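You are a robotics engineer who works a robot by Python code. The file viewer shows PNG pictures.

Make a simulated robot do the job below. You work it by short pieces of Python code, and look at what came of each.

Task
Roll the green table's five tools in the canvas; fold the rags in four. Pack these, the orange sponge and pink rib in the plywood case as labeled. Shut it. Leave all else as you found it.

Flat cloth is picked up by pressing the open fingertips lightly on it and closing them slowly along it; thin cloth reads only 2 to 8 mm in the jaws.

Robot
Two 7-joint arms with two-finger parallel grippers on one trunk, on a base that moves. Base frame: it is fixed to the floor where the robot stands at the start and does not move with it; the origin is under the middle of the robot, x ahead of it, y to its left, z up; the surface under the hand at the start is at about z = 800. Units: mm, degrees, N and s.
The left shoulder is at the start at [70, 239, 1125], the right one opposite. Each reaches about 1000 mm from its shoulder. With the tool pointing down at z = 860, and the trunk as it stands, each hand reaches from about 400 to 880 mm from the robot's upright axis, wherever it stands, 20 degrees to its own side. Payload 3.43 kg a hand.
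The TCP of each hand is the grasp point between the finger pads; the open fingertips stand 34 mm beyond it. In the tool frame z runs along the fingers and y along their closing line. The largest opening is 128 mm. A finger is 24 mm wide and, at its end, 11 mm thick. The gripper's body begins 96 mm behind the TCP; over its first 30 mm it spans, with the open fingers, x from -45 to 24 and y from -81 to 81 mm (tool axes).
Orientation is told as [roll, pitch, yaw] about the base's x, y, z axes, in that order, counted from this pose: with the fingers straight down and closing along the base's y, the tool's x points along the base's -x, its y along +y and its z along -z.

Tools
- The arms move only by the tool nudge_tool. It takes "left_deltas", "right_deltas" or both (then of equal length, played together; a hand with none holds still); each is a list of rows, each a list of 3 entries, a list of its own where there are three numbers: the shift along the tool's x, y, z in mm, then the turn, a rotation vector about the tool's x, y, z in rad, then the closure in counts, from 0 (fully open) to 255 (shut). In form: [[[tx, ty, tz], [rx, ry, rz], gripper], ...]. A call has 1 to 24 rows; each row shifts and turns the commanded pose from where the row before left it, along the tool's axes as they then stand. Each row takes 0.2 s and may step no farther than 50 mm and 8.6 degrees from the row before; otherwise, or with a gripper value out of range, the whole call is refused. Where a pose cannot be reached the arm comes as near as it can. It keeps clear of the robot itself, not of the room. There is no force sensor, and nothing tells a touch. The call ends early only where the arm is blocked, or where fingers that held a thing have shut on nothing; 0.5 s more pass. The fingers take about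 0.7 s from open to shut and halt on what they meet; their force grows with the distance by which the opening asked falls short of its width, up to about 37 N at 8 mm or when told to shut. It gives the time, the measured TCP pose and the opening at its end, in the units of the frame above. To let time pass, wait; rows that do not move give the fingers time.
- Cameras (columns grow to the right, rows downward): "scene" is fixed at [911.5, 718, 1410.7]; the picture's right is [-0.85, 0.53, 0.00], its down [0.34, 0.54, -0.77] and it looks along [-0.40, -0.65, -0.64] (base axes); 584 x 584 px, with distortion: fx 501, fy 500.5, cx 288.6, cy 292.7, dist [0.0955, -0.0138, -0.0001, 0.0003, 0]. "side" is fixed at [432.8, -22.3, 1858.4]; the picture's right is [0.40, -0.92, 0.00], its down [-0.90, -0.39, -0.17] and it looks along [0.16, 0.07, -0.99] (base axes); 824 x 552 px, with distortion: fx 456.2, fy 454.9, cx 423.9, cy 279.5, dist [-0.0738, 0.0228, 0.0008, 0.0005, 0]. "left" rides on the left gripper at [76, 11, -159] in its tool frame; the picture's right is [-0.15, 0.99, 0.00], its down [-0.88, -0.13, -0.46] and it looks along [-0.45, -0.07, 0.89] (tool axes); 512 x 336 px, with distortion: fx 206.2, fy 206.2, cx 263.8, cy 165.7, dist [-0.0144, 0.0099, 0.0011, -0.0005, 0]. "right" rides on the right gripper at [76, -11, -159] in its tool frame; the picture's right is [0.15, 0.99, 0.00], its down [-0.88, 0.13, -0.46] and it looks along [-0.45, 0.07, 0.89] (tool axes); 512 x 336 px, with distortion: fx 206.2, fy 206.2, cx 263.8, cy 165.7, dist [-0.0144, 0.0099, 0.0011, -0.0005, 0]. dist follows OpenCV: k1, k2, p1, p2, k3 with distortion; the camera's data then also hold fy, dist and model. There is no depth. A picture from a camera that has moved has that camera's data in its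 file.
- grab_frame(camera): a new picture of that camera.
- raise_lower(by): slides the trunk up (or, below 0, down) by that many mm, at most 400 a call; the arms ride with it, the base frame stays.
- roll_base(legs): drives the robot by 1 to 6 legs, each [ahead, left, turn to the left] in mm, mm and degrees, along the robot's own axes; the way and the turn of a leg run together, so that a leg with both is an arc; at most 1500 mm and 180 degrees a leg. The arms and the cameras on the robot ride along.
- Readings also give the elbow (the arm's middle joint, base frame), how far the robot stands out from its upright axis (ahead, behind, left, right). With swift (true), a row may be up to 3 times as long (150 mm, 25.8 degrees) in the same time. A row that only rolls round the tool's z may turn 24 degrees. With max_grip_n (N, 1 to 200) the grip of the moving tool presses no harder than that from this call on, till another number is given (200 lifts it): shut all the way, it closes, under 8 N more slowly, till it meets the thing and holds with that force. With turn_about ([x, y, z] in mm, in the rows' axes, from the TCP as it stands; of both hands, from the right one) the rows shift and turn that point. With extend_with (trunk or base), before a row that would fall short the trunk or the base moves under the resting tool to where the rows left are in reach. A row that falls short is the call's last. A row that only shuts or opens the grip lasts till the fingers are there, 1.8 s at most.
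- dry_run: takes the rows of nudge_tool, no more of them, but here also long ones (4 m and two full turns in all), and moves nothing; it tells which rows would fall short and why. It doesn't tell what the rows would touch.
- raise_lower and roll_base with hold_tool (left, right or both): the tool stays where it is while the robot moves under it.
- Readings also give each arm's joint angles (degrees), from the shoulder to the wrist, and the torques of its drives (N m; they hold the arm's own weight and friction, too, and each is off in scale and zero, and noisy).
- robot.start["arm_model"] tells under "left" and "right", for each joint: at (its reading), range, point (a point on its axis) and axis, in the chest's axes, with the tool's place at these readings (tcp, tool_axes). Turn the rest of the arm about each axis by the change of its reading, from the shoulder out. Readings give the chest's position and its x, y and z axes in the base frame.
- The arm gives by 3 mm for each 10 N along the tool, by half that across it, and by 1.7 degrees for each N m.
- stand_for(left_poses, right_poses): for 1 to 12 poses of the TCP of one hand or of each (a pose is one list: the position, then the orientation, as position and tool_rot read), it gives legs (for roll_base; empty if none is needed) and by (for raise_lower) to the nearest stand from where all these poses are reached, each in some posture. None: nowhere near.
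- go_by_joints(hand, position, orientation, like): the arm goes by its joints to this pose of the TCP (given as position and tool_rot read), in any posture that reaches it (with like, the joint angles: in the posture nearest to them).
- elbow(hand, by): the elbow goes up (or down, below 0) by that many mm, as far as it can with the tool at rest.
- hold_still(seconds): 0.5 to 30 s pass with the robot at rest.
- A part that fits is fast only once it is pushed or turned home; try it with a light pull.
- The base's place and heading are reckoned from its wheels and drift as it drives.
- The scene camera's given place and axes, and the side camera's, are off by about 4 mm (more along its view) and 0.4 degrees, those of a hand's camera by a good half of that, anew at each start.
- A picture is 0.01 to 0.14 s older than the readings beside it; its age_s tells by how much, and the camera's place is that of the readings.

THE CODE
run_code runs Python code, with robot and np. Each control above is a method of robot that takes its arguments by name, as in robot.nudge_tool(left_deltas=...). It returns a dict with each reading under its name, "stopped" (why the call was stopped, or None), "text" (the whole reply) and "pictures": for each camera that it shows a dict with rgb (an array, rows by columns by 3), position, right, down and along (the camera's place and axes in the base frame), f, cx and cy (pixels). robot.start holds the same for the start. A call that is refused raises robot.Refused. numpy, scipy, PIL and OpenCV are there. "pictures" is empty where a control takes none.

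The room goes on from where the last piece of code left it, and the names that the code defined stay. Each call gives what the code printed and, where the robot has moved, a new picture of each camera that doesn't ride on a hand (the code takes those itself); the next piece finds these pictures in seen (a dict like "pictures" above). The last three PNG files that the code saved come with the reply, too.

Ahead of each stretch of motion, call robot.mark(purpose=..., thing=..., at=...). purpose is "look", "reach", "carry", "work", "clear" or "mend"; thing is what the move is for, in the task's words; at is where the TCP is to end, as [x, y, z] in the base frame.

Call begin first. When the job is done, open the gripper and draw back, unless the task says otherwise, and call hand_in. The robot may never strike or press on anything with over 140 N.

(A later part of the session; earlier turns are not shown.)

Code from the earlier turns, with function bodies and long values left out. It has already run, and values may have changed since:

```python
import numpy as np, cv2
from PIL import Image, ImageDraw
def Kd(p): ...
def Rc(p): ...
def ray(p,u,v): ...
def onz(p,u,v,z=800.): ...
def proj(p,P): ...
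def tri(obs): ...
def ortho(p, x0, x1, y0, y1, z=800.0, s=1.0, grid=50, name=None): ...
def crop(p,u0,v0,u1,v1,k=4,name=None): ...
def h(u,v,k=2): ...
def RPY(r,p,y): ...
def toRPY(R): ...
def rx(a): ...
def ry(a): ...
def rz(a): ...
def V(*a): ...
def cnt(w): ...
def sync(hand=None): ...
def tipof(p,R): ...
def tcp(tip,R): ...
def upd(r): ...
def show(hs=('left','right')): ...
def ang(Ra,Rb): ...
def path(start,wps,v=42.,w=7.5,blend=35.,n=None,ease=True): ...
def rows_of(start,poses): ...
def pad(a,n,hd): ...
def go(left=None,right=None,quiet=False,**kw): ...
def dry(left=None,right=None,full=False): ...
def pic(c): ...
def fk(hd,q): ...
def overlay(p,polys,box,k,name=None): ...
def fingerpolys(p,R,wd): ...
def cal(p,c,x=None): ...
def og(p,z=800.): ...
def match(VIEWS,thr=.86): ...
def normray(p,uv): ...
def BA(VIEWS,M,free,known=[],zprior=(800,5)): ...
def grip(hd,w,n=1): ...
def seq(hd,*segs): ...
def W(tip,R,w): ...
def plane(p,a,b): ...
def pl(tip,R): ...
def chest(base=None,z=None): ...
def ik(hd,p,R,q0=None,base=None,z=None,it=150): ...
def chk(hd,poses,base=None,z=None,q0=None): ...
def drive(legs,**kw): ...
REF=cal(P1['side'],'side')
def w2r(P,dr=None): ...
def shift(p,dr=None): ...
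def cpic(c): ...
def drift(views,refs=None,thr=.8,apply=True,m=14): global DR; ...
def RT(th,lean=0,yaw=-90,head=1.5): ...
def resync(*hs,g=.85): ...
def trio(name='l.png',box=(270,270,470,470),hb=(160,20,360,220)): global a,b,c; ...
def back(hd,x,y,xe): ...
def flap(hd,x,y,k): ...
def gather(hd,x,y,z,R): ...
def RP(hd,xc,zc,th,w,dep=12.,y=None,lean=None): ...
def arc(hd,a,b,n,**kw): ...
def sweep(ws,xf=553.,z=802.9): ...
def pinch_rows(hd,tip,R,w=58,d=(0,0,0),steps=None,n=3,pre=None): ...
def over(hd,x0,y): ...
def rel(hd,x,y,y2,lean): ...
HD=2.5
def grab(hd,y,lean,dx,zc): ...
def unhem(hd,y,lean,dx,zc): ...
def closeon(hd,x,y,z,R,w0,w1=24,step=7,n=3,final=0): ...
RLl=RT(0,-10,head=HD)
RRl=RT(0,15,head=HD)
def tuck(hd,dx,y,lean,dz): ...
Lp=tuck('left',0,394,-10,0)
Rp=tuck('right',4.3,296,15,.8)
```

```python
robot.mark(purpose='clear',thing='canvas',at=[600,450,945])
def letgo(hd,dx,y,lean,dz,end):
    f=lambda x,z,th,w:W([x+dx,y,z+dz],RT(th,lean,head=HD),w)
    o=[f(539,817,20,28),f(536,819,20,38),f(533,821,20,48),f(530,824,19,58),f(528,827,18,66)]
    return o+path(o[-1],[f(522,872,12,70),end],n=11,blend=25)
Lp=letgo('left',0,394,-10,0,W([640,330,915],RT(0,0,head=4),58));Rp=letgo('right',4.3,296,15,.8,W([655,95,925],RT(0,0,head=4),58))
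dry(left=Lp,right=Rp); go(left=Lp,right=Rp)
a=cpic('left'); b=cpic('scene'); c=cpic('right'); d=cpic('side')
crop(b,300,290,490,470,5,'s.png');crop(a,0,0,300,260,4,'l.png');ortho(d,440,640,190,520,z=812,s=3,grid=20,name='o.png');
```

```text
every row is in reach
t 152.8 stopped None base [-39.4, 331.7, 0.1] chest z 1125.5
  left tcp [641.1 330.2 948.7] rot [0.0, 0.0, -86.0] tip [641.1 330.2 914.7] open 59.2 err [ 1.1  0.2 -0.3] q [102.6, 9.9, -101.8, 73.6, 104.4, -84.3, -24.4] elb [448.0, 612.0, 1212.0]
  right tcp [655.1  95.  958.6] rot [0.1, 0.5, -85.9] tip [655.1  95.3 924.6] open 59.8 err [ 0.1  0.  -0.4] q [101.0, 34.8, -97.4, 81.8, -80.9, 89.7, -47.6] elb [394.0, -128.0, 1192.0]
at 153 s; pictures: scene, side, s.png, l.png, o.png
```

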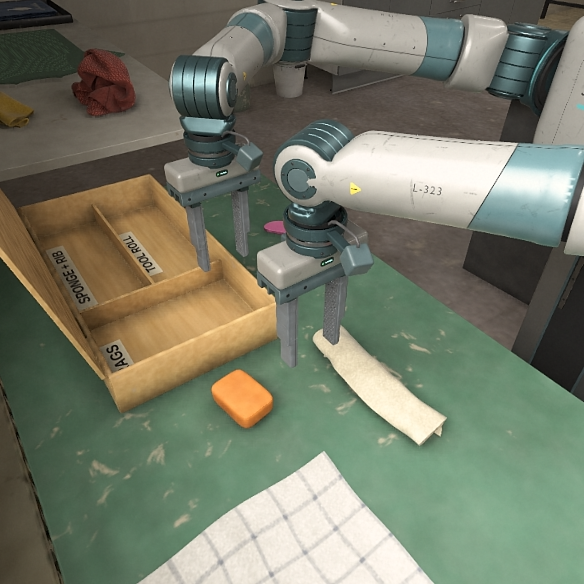

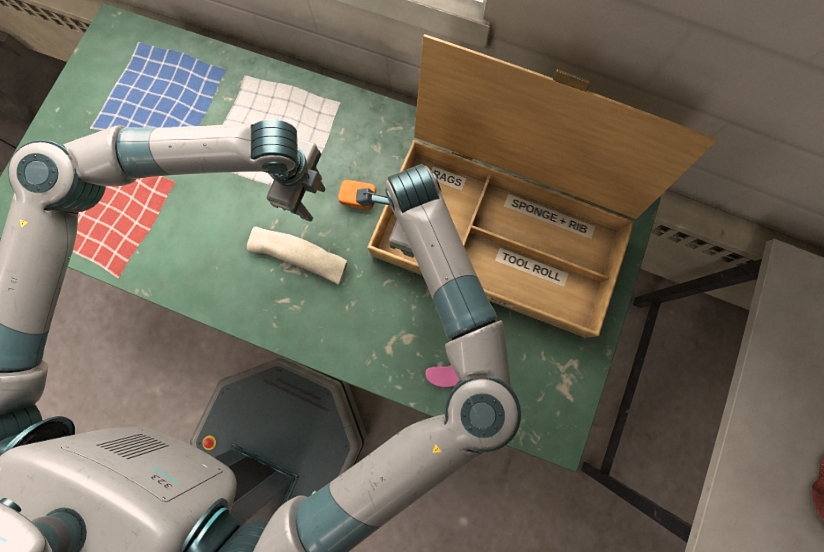

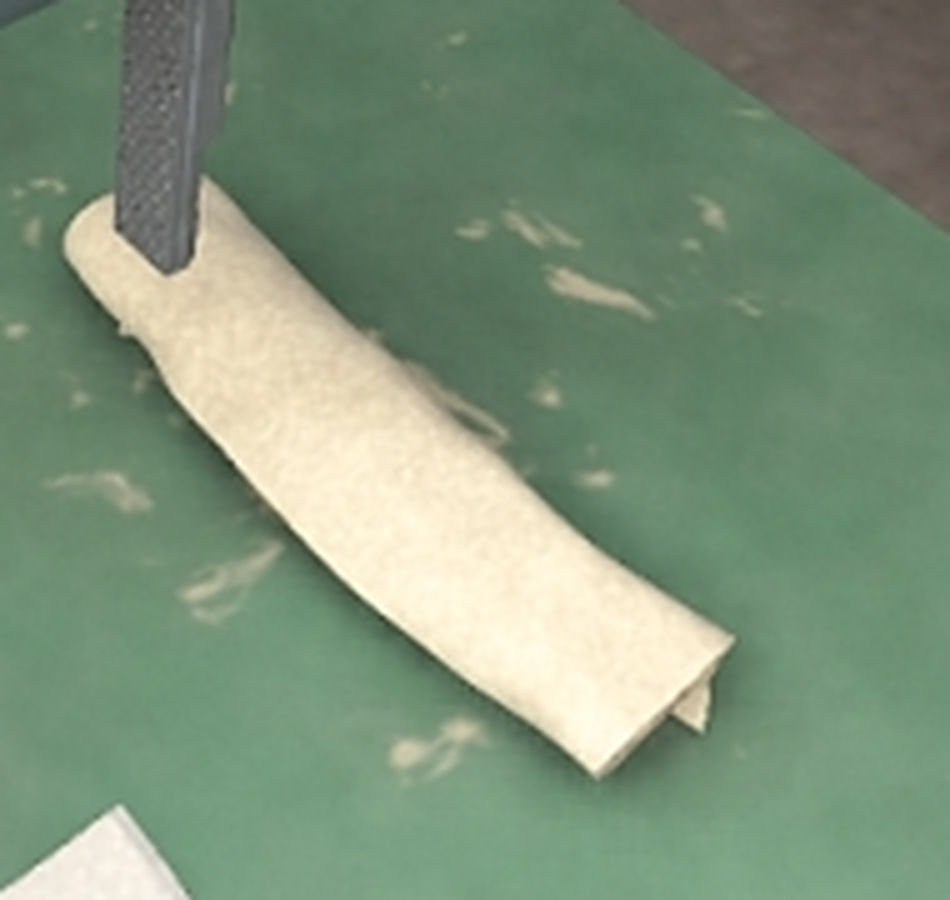

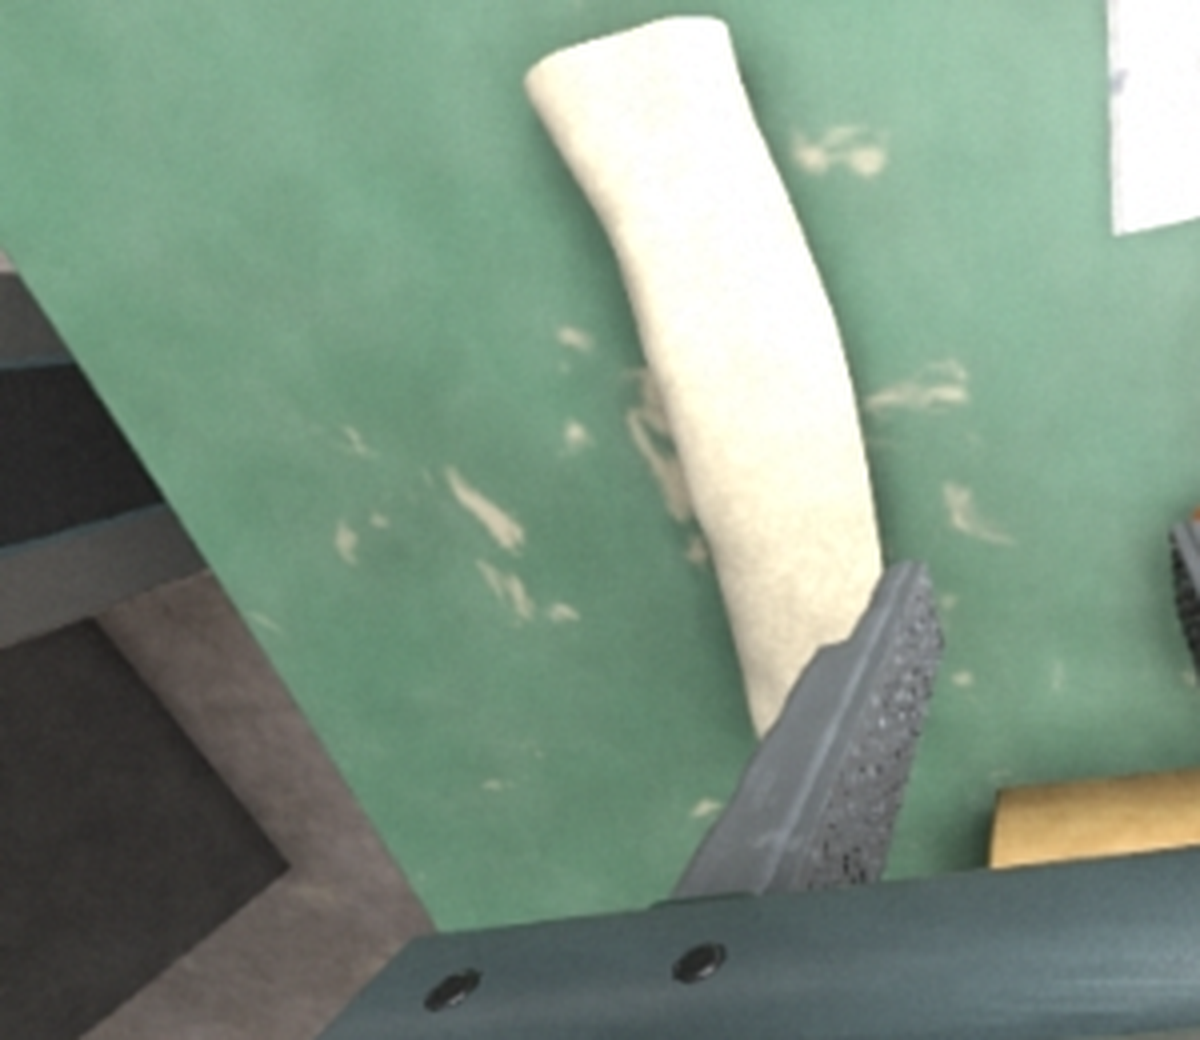

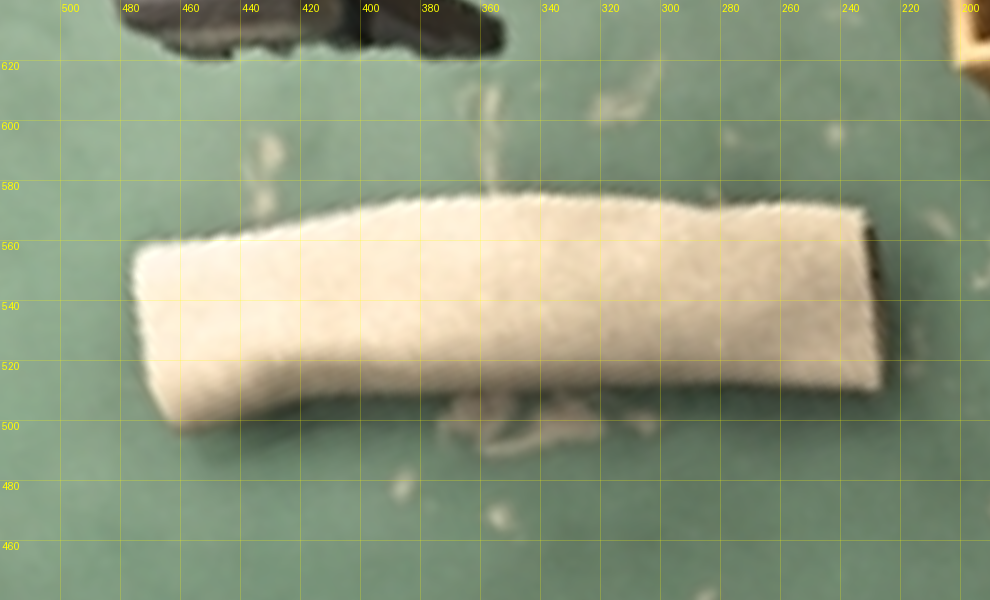

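```python
base=[70,715,0]
RV=RT(0,0,head=3)
chk('left',[([795,640,800],RV),([795,640,960],RV),([655,640,815],RT(35,0)),([768,980,800],RV),([625,980,815],RT(35,0)),([450,958,800],RV),([450,958,960],RV),([590,958,815],RT(-35,0))],base)
chk('right',[([803,455,800],RV),([803,455,960],RV),([660,455,815],RT(35,0)),([780,790,800],RV),([780,790,960],RV),([635,790,815],RT(35,0)),([447,770,800],RV),([447,770,960],RV),([590,770,815],RT(-35,0))],base)
```

```text
left [795 640 800] [  0.   0. -87.] err 0.1 q [  91.   -5. -105.   48.  101.  -80.  -35.] elb [ 567.  884. 1125.] wr [ 795.  640. 1070.]
left [795 640 960] [  0.   0. -87.] err 0.0 q [ 103.   -6. -100.   46.  107.  -91.  -37.] elb [ 557.  880. 1214.] wr [ 795.  640. 1230.]
left [655 640 815] [ 35.  -0. -88.] err 0.0 q [ 103.   -1. -118.  112.   59.  -76.   34.] elb [ 563.  920. 1208.] wr [ 500.  636. 1036.]
left [768 980 800] [  0.   0. -87.] err 0.0 q [ 102.   33. -122.   81.  105.  -68.  -45.] elb [ 511. 1165. 1189.] wr [ 768.  980. 1070.]
left [625 980 815] [ 35.  -0. -88.] err 0.0 q [ 106.   52. -129.  139.   38.  -69.   13.] elb [ 421. 1276. 1184.] wr [ 470.  976. 1036.]
left [450 958 800] [  0.   0. -87.] err 9.4 q [ 106.   52. -123.  143.   80.  -70.    4.] elb [ 423. 1273. 1190.] wr [ 455.  959. 1069.]
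left [450 958 960] [  0.   0. -87.] err 0.1 q [ 127.   54. -112.  142.  110.  -79.   -5.] elb [ 371. 1283. 1282.] wr [ 450.  958. 1230.]
left [590 958 815] [-35.   0. -88.] err 0.0 q [  98.   34. -119.   86.  125.  -91.  -46.] elb [ 512. 1171. 1164.] wr [ 745.  962. 1036.]
right [803 455 800] [  0.   0. -87.] err 0.0 q [  91.   32. -100.   71.  -86.   81.  -55.] elb [ 522.  273. 1123.] wr [ 803.  455. 1070.]
right [803 455 960] [  0.   0. -87.] err 0.0 q [103.  32. -97.  69. -80.  93. -56.] elb [ 516.  277. 1204.] wr [ 803.  455. 1230.]
right [660 455 815] [ 35.  -0. -88.] err 0.0 q [  88.   56. -105.  133. -138.   73.   -4.] elb [ 406.  136. 1110.] wr [ 505.  451. 1036.]
right [780 790 800] [  0.   0. -87.] err 0.0 q [ 88.  -3. -96.  54. -89.  84. -36.] elb [ 569.  528. 1104.] wr [ 780.  790. 1070.]
right [780 790 960] [  0.   0. -87.] err 0.0 q [100.  -3. -91.  52. -82.  95. -38.] elb [ 563.  533. 1196.] wr [ 780.  790. 1230.]
right [635 790 815] [ 35.  -0. -88.] err 0.0 q [  93.    4. -108.  116. -127.   87.   27.] elb [ 572.  478. 1141.] wr [ 480.  786. 1036.]
right [447 770 800] [  0.   0. -87.] err 0.0 q [ 88.   7. -98. 124. -96.  84.  24.] elb [ 572.  458. 1109.] wr [ 447.  770. 1070.]
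right [447 770 960] [  0.   0. -87.] err 0.0 q [102.   7. -84. 122. -76.  90.  22.] elb [ 562.  452. 1219.] wr [ 447.  770. 1230.]
right [590 770 815] [-35.   0. -88.] err 0.0 q [ 83.   3. -92.  66. -64. 101. -26.] elb [ 569.  487. 1070.] wr [ 745.  774. 1036.]
at 153 s; pictures: none, as the robot has not moved
```

```python
robot.mark(purpose='reach',thing='rags',at=[795,640,870])
drive([[90,383,0]])
a=cpic('left'); c=cpic('right')
drift([a,c])
b=cpic('scene'); d=cpic('side')
crop(a,0,0,512,336,2,'l.png');crop(c,0,0,512,336,2,'r.png')
ortho(shift(REF),290,970,390,1050,z=801.5,s=1.8,grid=50,name='o.png');
```

```text
t 155.1 stopped None base [49.4, 704.6, 0.1] chest z 1125.5
  left tcp [730.9 710.5 948.5] rot [0.0, -0.3, -86.1] tip [730.9 710.3 914.5] open 59.2 err [ 1.1  0.2 -0.3] q [102.6, 10.1, -101.7, 73.8, 104.4, -84.2, -24.3] elb [538.0, 991.0, 1212.0]
  right tcp [744.3 475.3 958.5] rot [0.0, 0.3, -86.0] tip [744.3 475.5 924.5] open 59.8 err [ 0.1  0.  -0.4] q [101.0, 34.9, -97.4, 82.0, -80.9, 89.7, -47.5] elb [482.0, 250.0, 1192.0]
drift [-1.79 -4.89 -0.08] n 151 inl 138 med 0.71
at 155 s; pictures: scene, side, l.png, r.png, o.png
```

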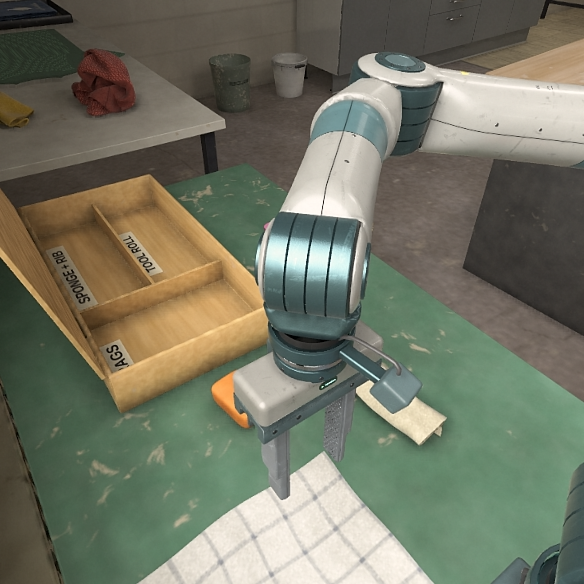

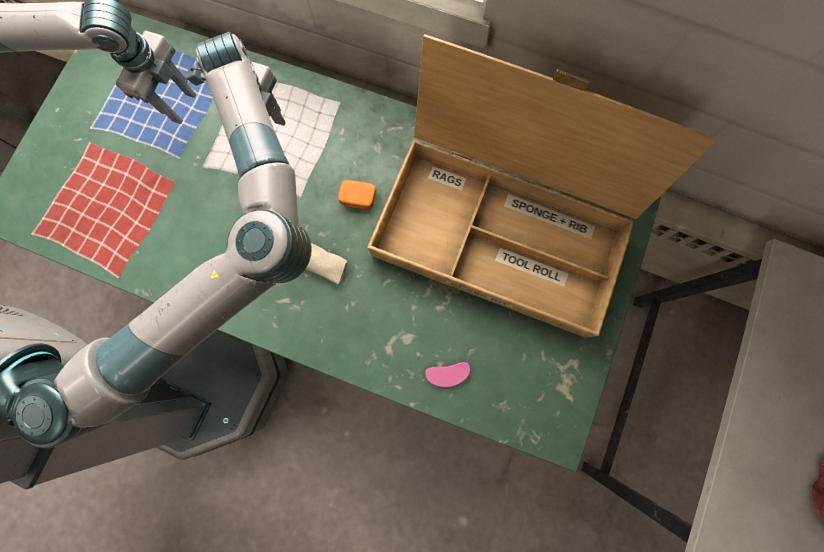

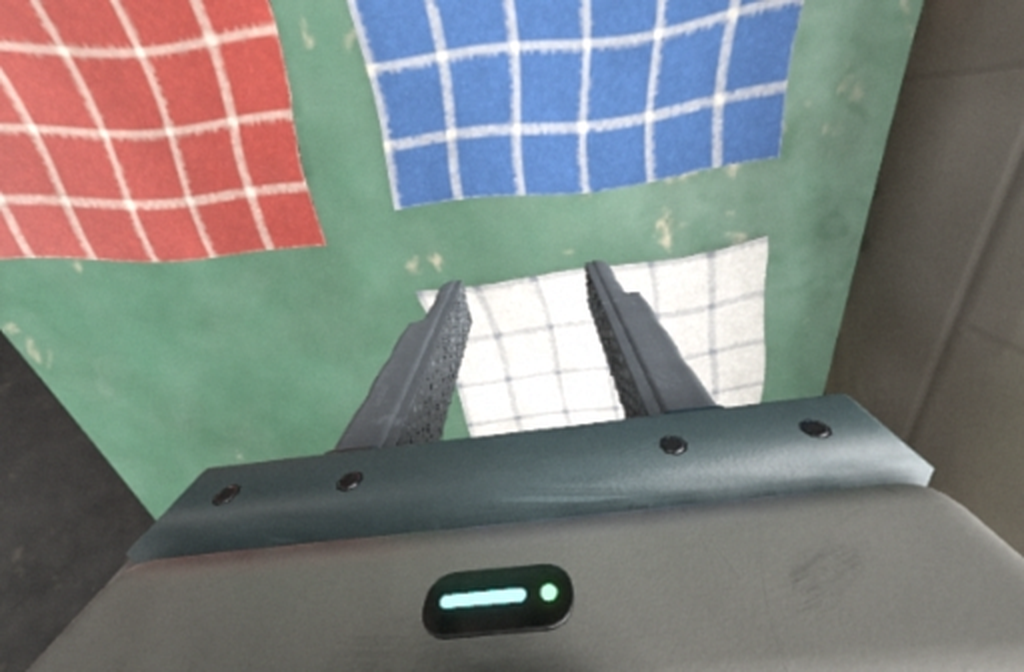

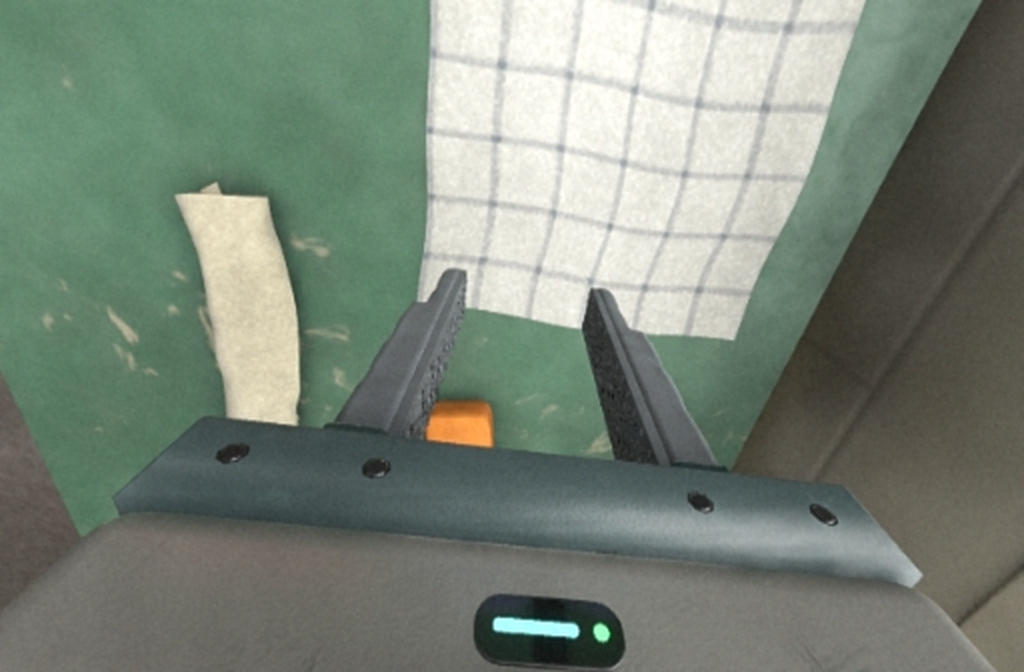

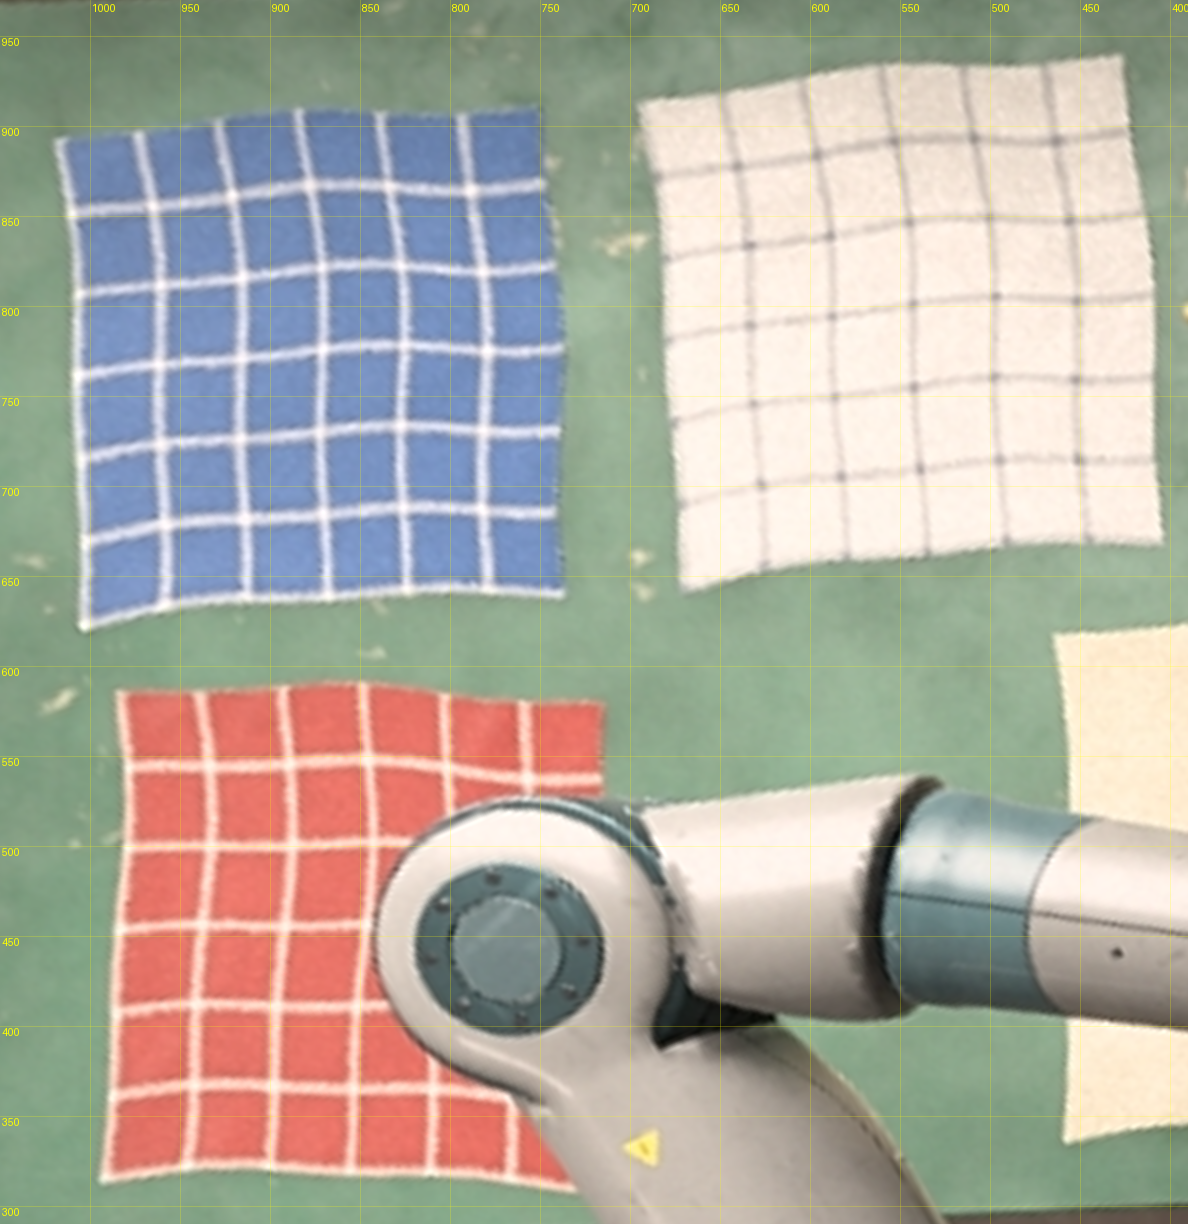

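```python
resync()
ortho(c,640,960,390,640,z=801.5,s=3,grid=20,name='o.png')
RW=RT(0,0,head=5)
robot.mark(purpose='reach',thing='rags',at=[786,635,833])
def pinch_sym(hd,tip,R,w=58,n=8,pre=None,step=7.):
    tip=np.array(tip,float)
    o=seq(hd,('p',(pre or [])+[W(tip+V(0,0,.9),R,w)],dict(n=n,blend=20)))
    ws=[w]+list(np.arange(w-step,8,-step))+[0]
    for i,s in enumerate(ws): o.append(W(tip+V(0,0,.9*(1-(i+1)/len(ws))),R,s))
    return o+[o[-1]]
Lp=pinch_sym('left',[786,635,798.8],RW,pre=[W([785,638,845],RW,58)]);Rp=pinch_sym('right',[802,452,798.8],RW,pre=[W([800,453,845],RW,58)])
dry(left=Lp,right=Rp); go(left=Lp,right=Rp,max_grip_n=200)
trio(hb=(100,0,420,320),box=(130,300,414,584))
```

```text
every row is in reach
t 159.7 stopped None base [49.4, 704.6, 0.1] chest z 1125.3
  left tcp [786.1 632.3 835.4] rot [0.2, 0.2, -84.9] tip [786.2 632.4 801.4] open 2.9 err [ 0.1 -2.7  2.6] q [90.8, -6.9, -104.5, 43.6, 100.9, -80.4, -35.4] elb [540.0, 865.0, 1123.0]
  right tcp [802.  450.3 835.9] rot [0.1, 0.2, -84.8] tip [802.  450.4 801.9] open 2.7 err [ 0.  -1.7  3.1] q [90.1, 29.7, -99.0, 65.2, -86.2, 81.5, -59.9] elb [506.0, 285.0, 1121.0]
at 160 s; pictures: scene, side, o.png, l.png
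```

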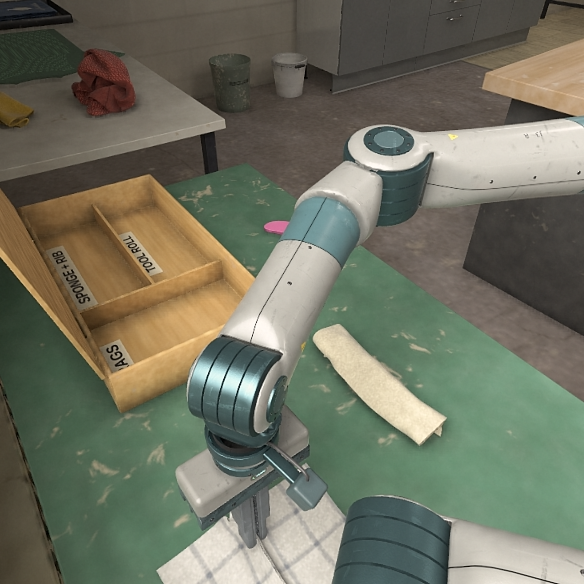

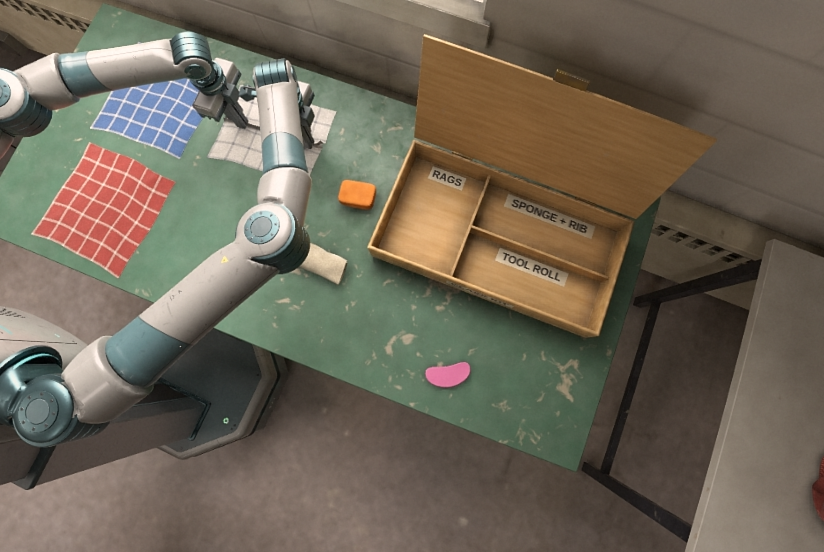

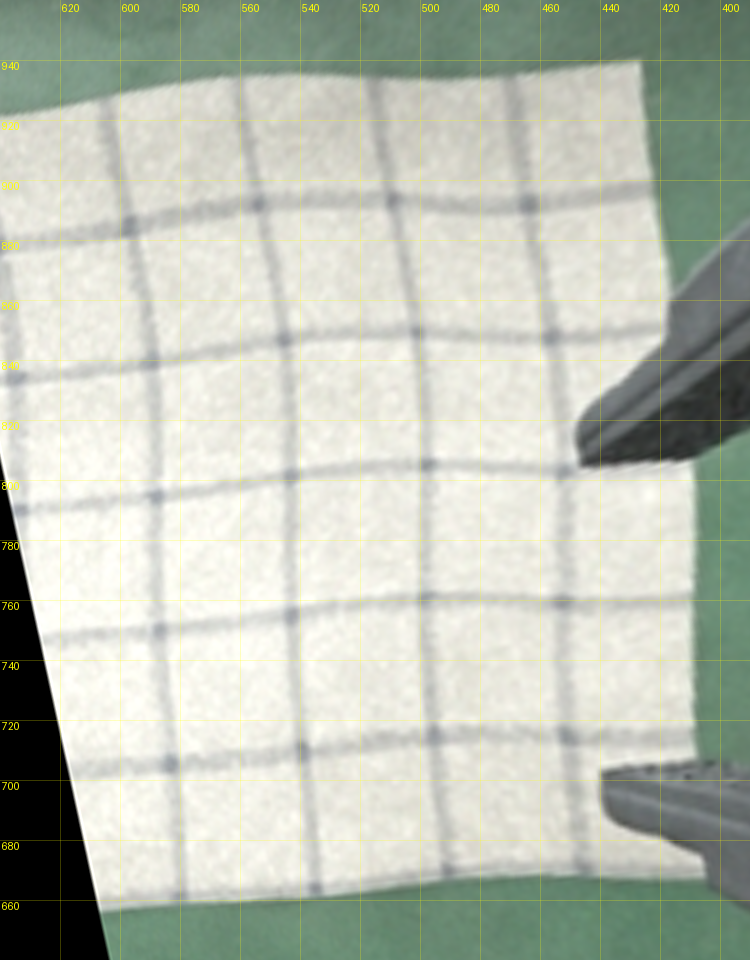

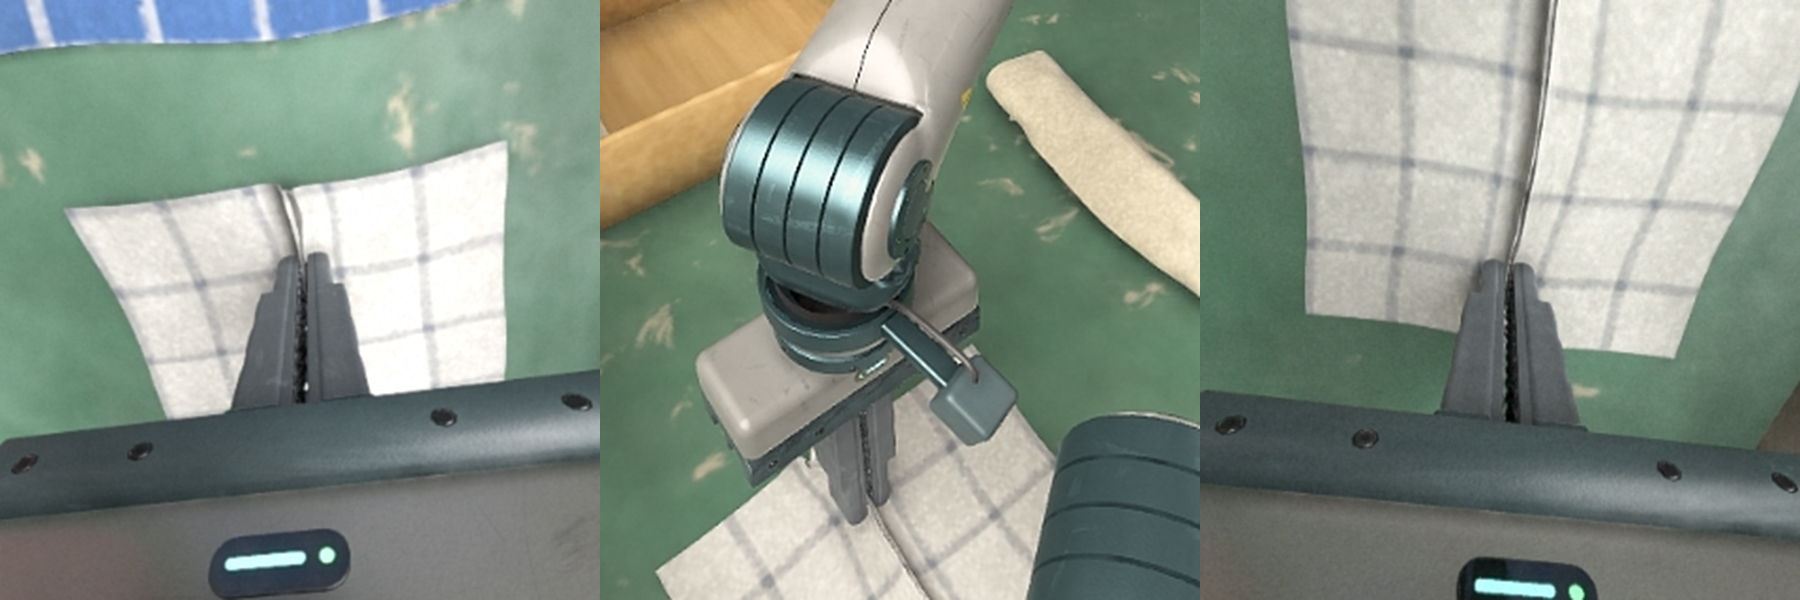

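```python
robot.mark(purpose='work',thing='rags',at=[640,630,845])
Lp=seq('left',('p',[W([786,635,925],RW,0)],dict(n=8)));Rp=seq('right',('p',[W([802,452,925],RW,0)],dict(n=8)))
go(left=Lp,right=Rp)
trio(hb=(100,0,420,320),box=(130,300,414,584))
```

```text
t 162.7 stopped None base [49.4, 704.6, 0.1] chest z 1126.0
  left tcp [785.  632.8 959. ] rot [0.1, 0.1, -85.0] tip [785.1 632.9 925. ] open 2.7 err [-1.  -2.2  0. ] q [99.9, -6.1, -99.7, 44.3, 104.2, -89.4, -35.3] elb [536.0, 870.0, 1193.0]
  right tcp [801.9 449.8 958. ] rot [0.0, 0.3, -84.8] tip [801.9 450.  924. ] open 2.7 err [-0.1 -2.2 -1. ] q [99.0, 29.9, -96.0, 65.3, -82.3, 91.5, -60.2] elb [502.0, 283.0, 1183.0]
at 164 s; pictures: scene, side, l.png
```

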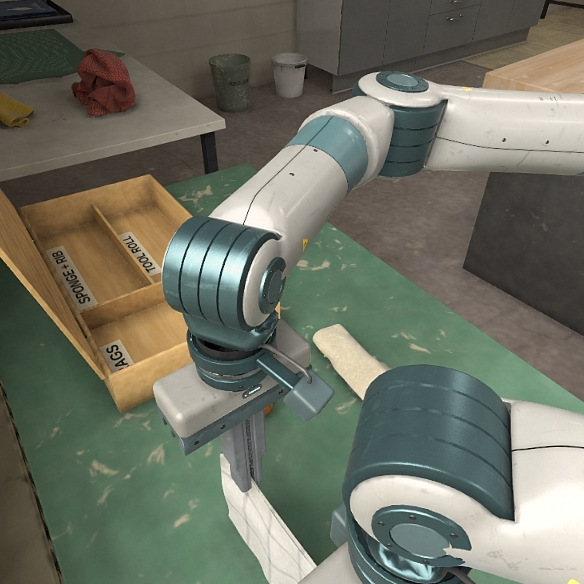

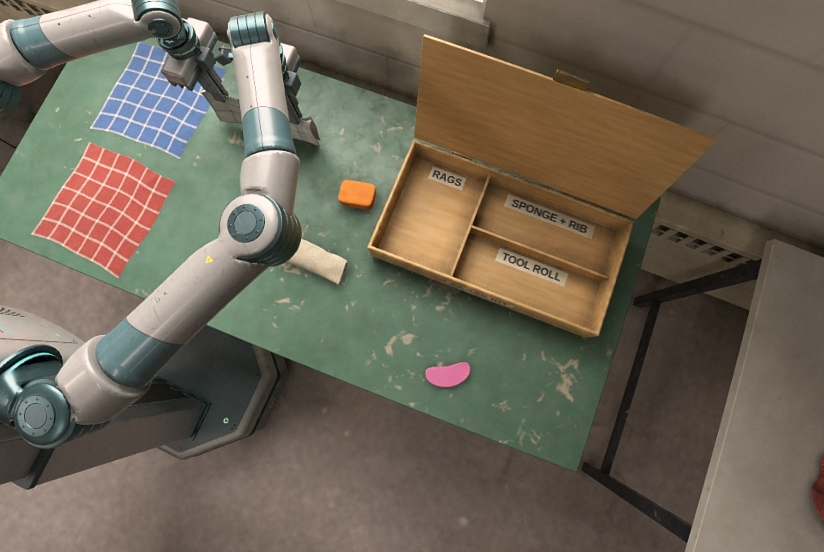

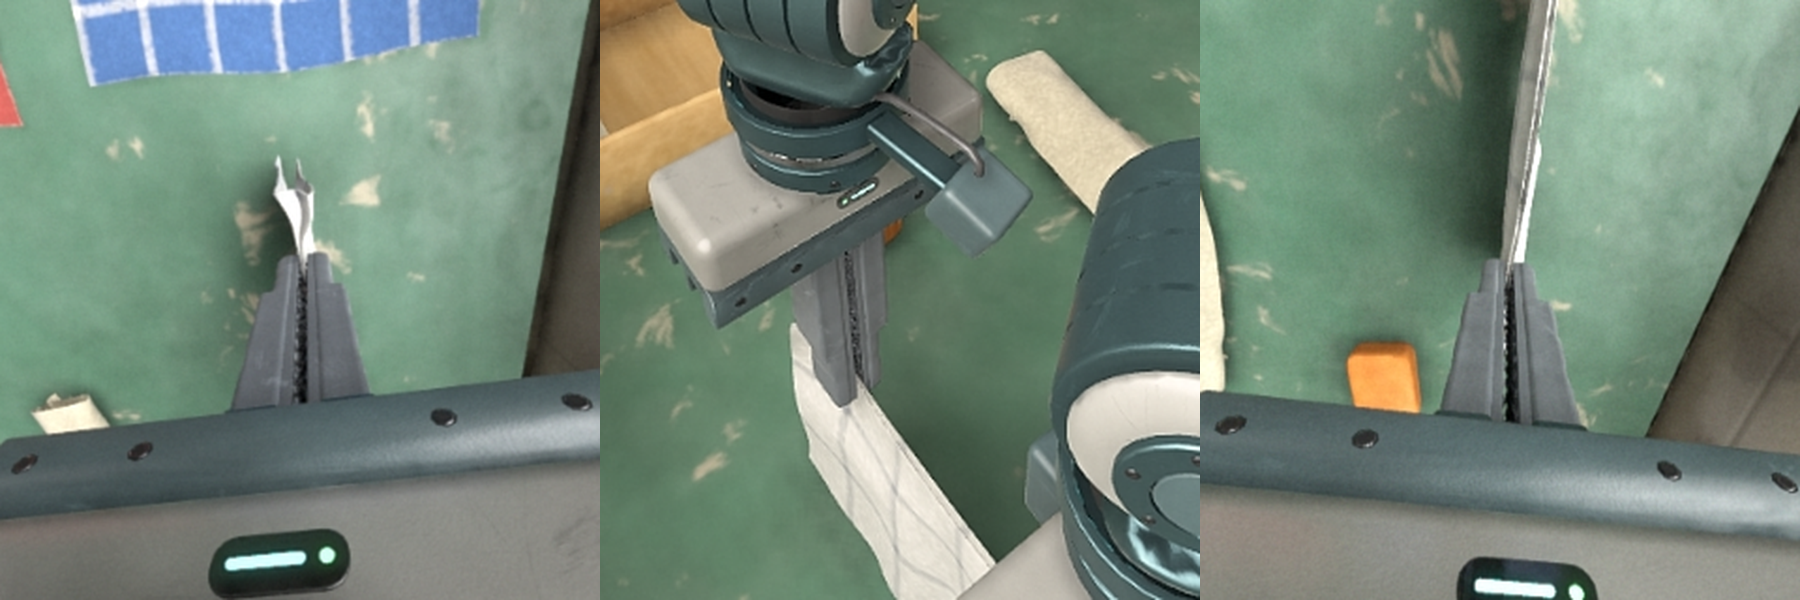

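```python
def lay(hd,p0,dvec,Rf,z0=925,zt=812.5,reach=122,th=45,n=12,w_open=18):
    """hanging cloth laid down along dvec (unit, horizontal); Rf(theta) gives the hand's orientation"""
    p0=V(p0[0],p0[1],0); dv=np.array(dvec,float); f=lambda s,z,t,w=0:W(p0+dv*s+V(0,0,z),Rf(t),w)
    h_=z0-zt
    o=seq(hd,('p',[f(reach*.17,z0-h_*.2,th*.2),f(reach*.58,z0-h_*.58,th*.6),f(reach,zt,th)],dict(n=n,blend=20)))
    o+=[f(reach+.3,zt,th),f(reach+1,zt+2,th,w_open),f(reach+3,zt+4.5,th,w_open)]
    return o,f
dv=rz(5)@V(-1,0,0); Rf=lambda t:RT(t,0,head=5)
Lp,fl=lay('left',(786,635),dv,Rf);Rp,fr=lay('right',(802,452),dv,Rf)
Lp+=path(Lp[-1],[fl(160,850,42,24),W([700,800,900],RT(5,0,head=3),58)],n=14,blend=25)
Rp+=path(Rp[-1],[fr(160,850,42,24),W([715,520,880],RPY(0,0,-10),58)],n=14,blend=25)
dry(left=Lp,right=Rp); go(left=Lp[:15],right=Rp[:15],quiet=True)
robot.mark(purpose='reach',thing='rags',at=[720,540,835])
go(left=Lp[15:],right=Rp[15:])
a=cpic('left'); b=cpic('scene'); c=cpic('right'); d=cpic('side')
crop(c,0,0,512,260,3,'r.png');ortho(c,600,840,380,710,z=804,s=3,grid=20,name='o.png');ortho(a,600,840,380,710,z=804,s=3,grid=20,name='o2.png');
```

```text
every row is in reach
t 172.1 stopped None base [49.4, 704.6, 0.2] chest z 1126.1
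  left tcp [697.  798.1 933.8] rot [5.0, 0.3, -86.9] tip [699.9 798.4 899.9] open 58.7 err [-0.  -1.7 -0.1] q [108.0, 22.8, -110.1, 93.8, 101.0, -75.0, -19.4] elb [509.0, 1085.0, 1242.0]
  right tcp [714.6 518.3 913.7] rot [0.4, 0.0, -9.9] tip [714.6 518.5 879.7] open 58.7 err [-0.4 -1.7 -0.3] q [102.5, 32.6, -105.9, 89.5, -79.4, 80.6, -115.6] elb [489.0, 264.0, 1199.0]
at 172 s; pictures: scene, side, r.png, o.png, o2.png
```

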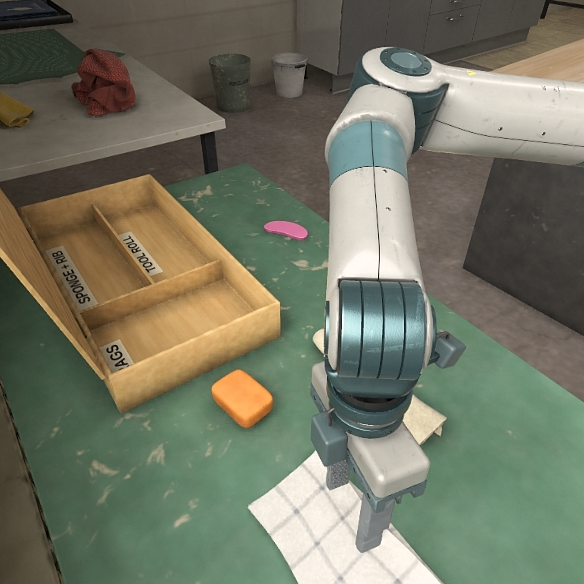

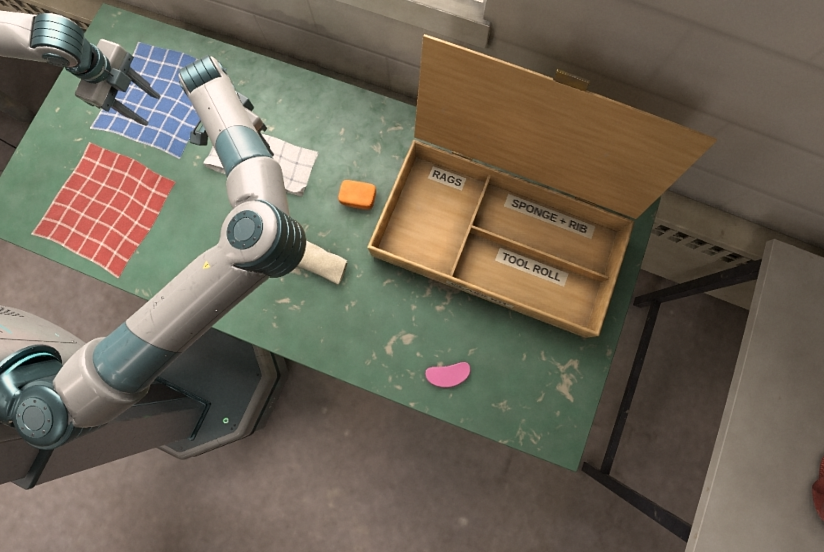

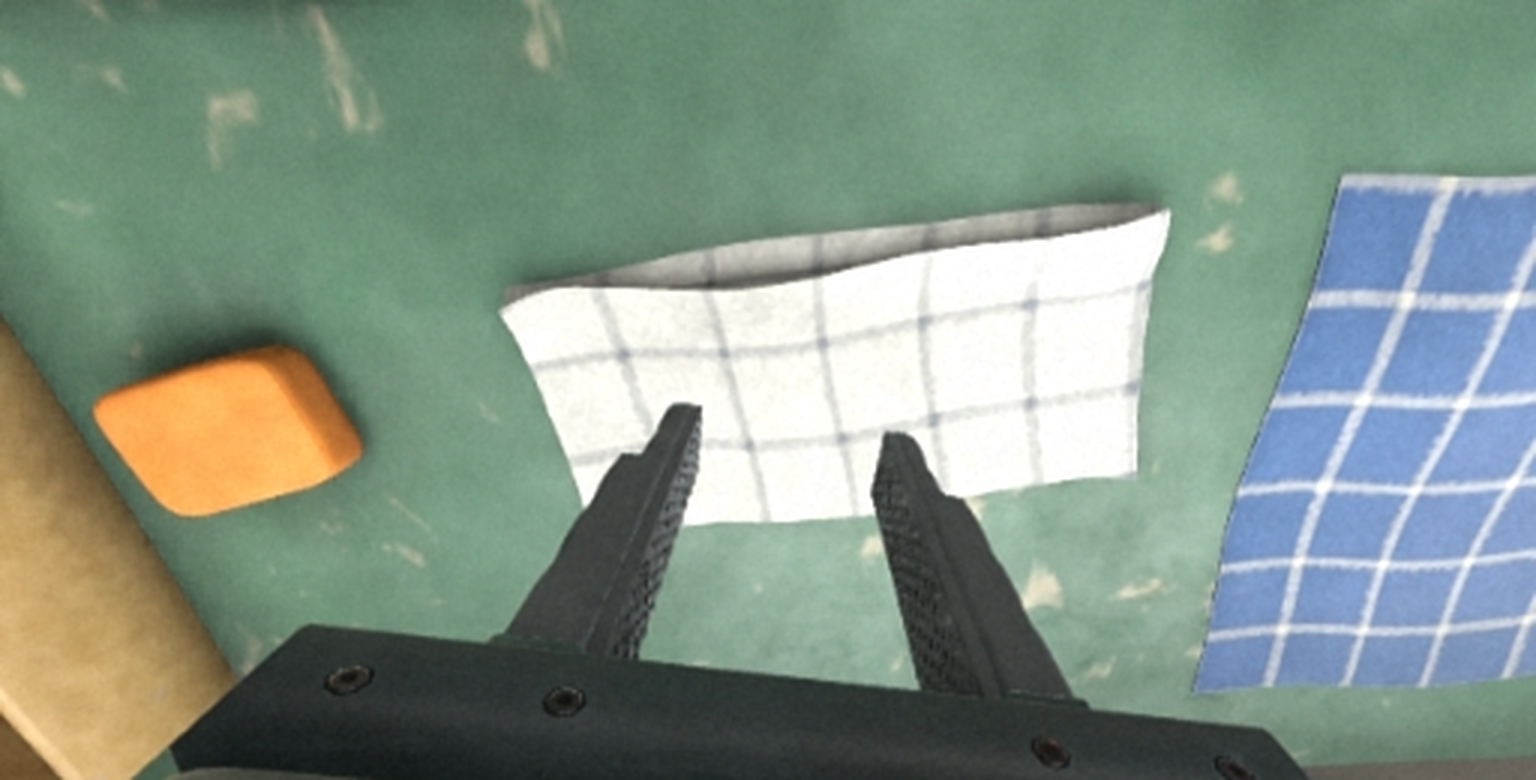

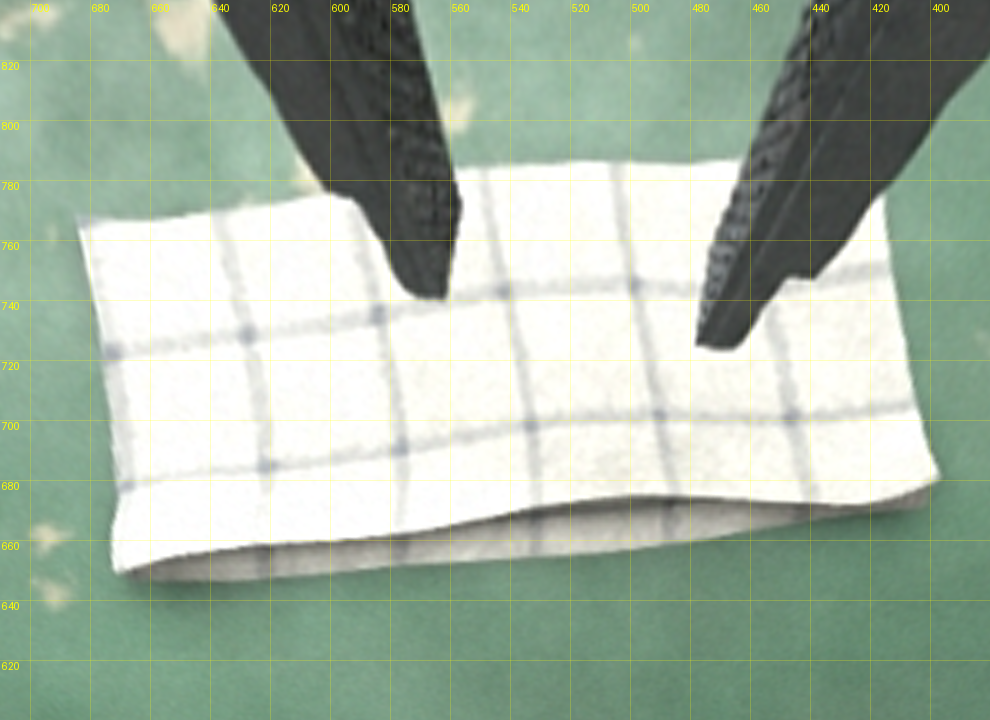

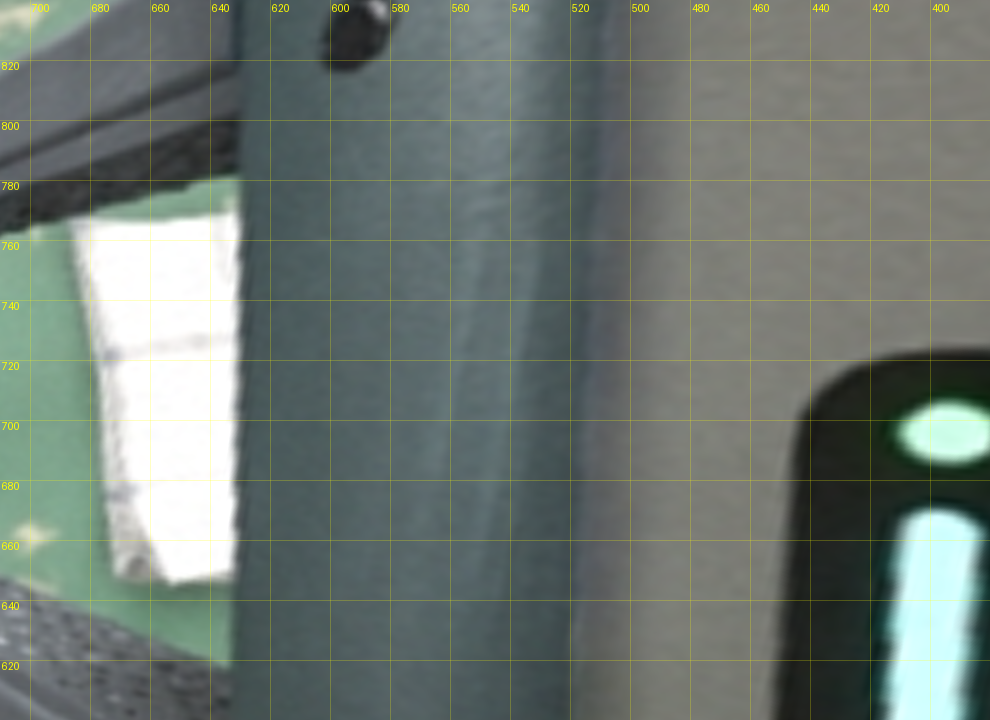

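```python
crop(c,160,55,400,125,7,'r.png')
uv=proj(a,[[660,675,810]])[0];print(uv); u,v=uv.astype(int)
im=Image.new('RGB',(1600,800)); im.paste(crop(a,u-30,v-25,u+50,v+25,10),(0,0))
uv=proj(d,[[655,660,810]])[0]; u,v=uv.astype(int); im.paste(crop(d,u-25,v-40,u+55,v+40,10),(800,0)); im.save('l.png')
crop(b,240,430,450,584,6,'s.png');
```

```text
[240.94526746 199.37498209]
at 172 s; pictures: r.png, l.png, s.png
```

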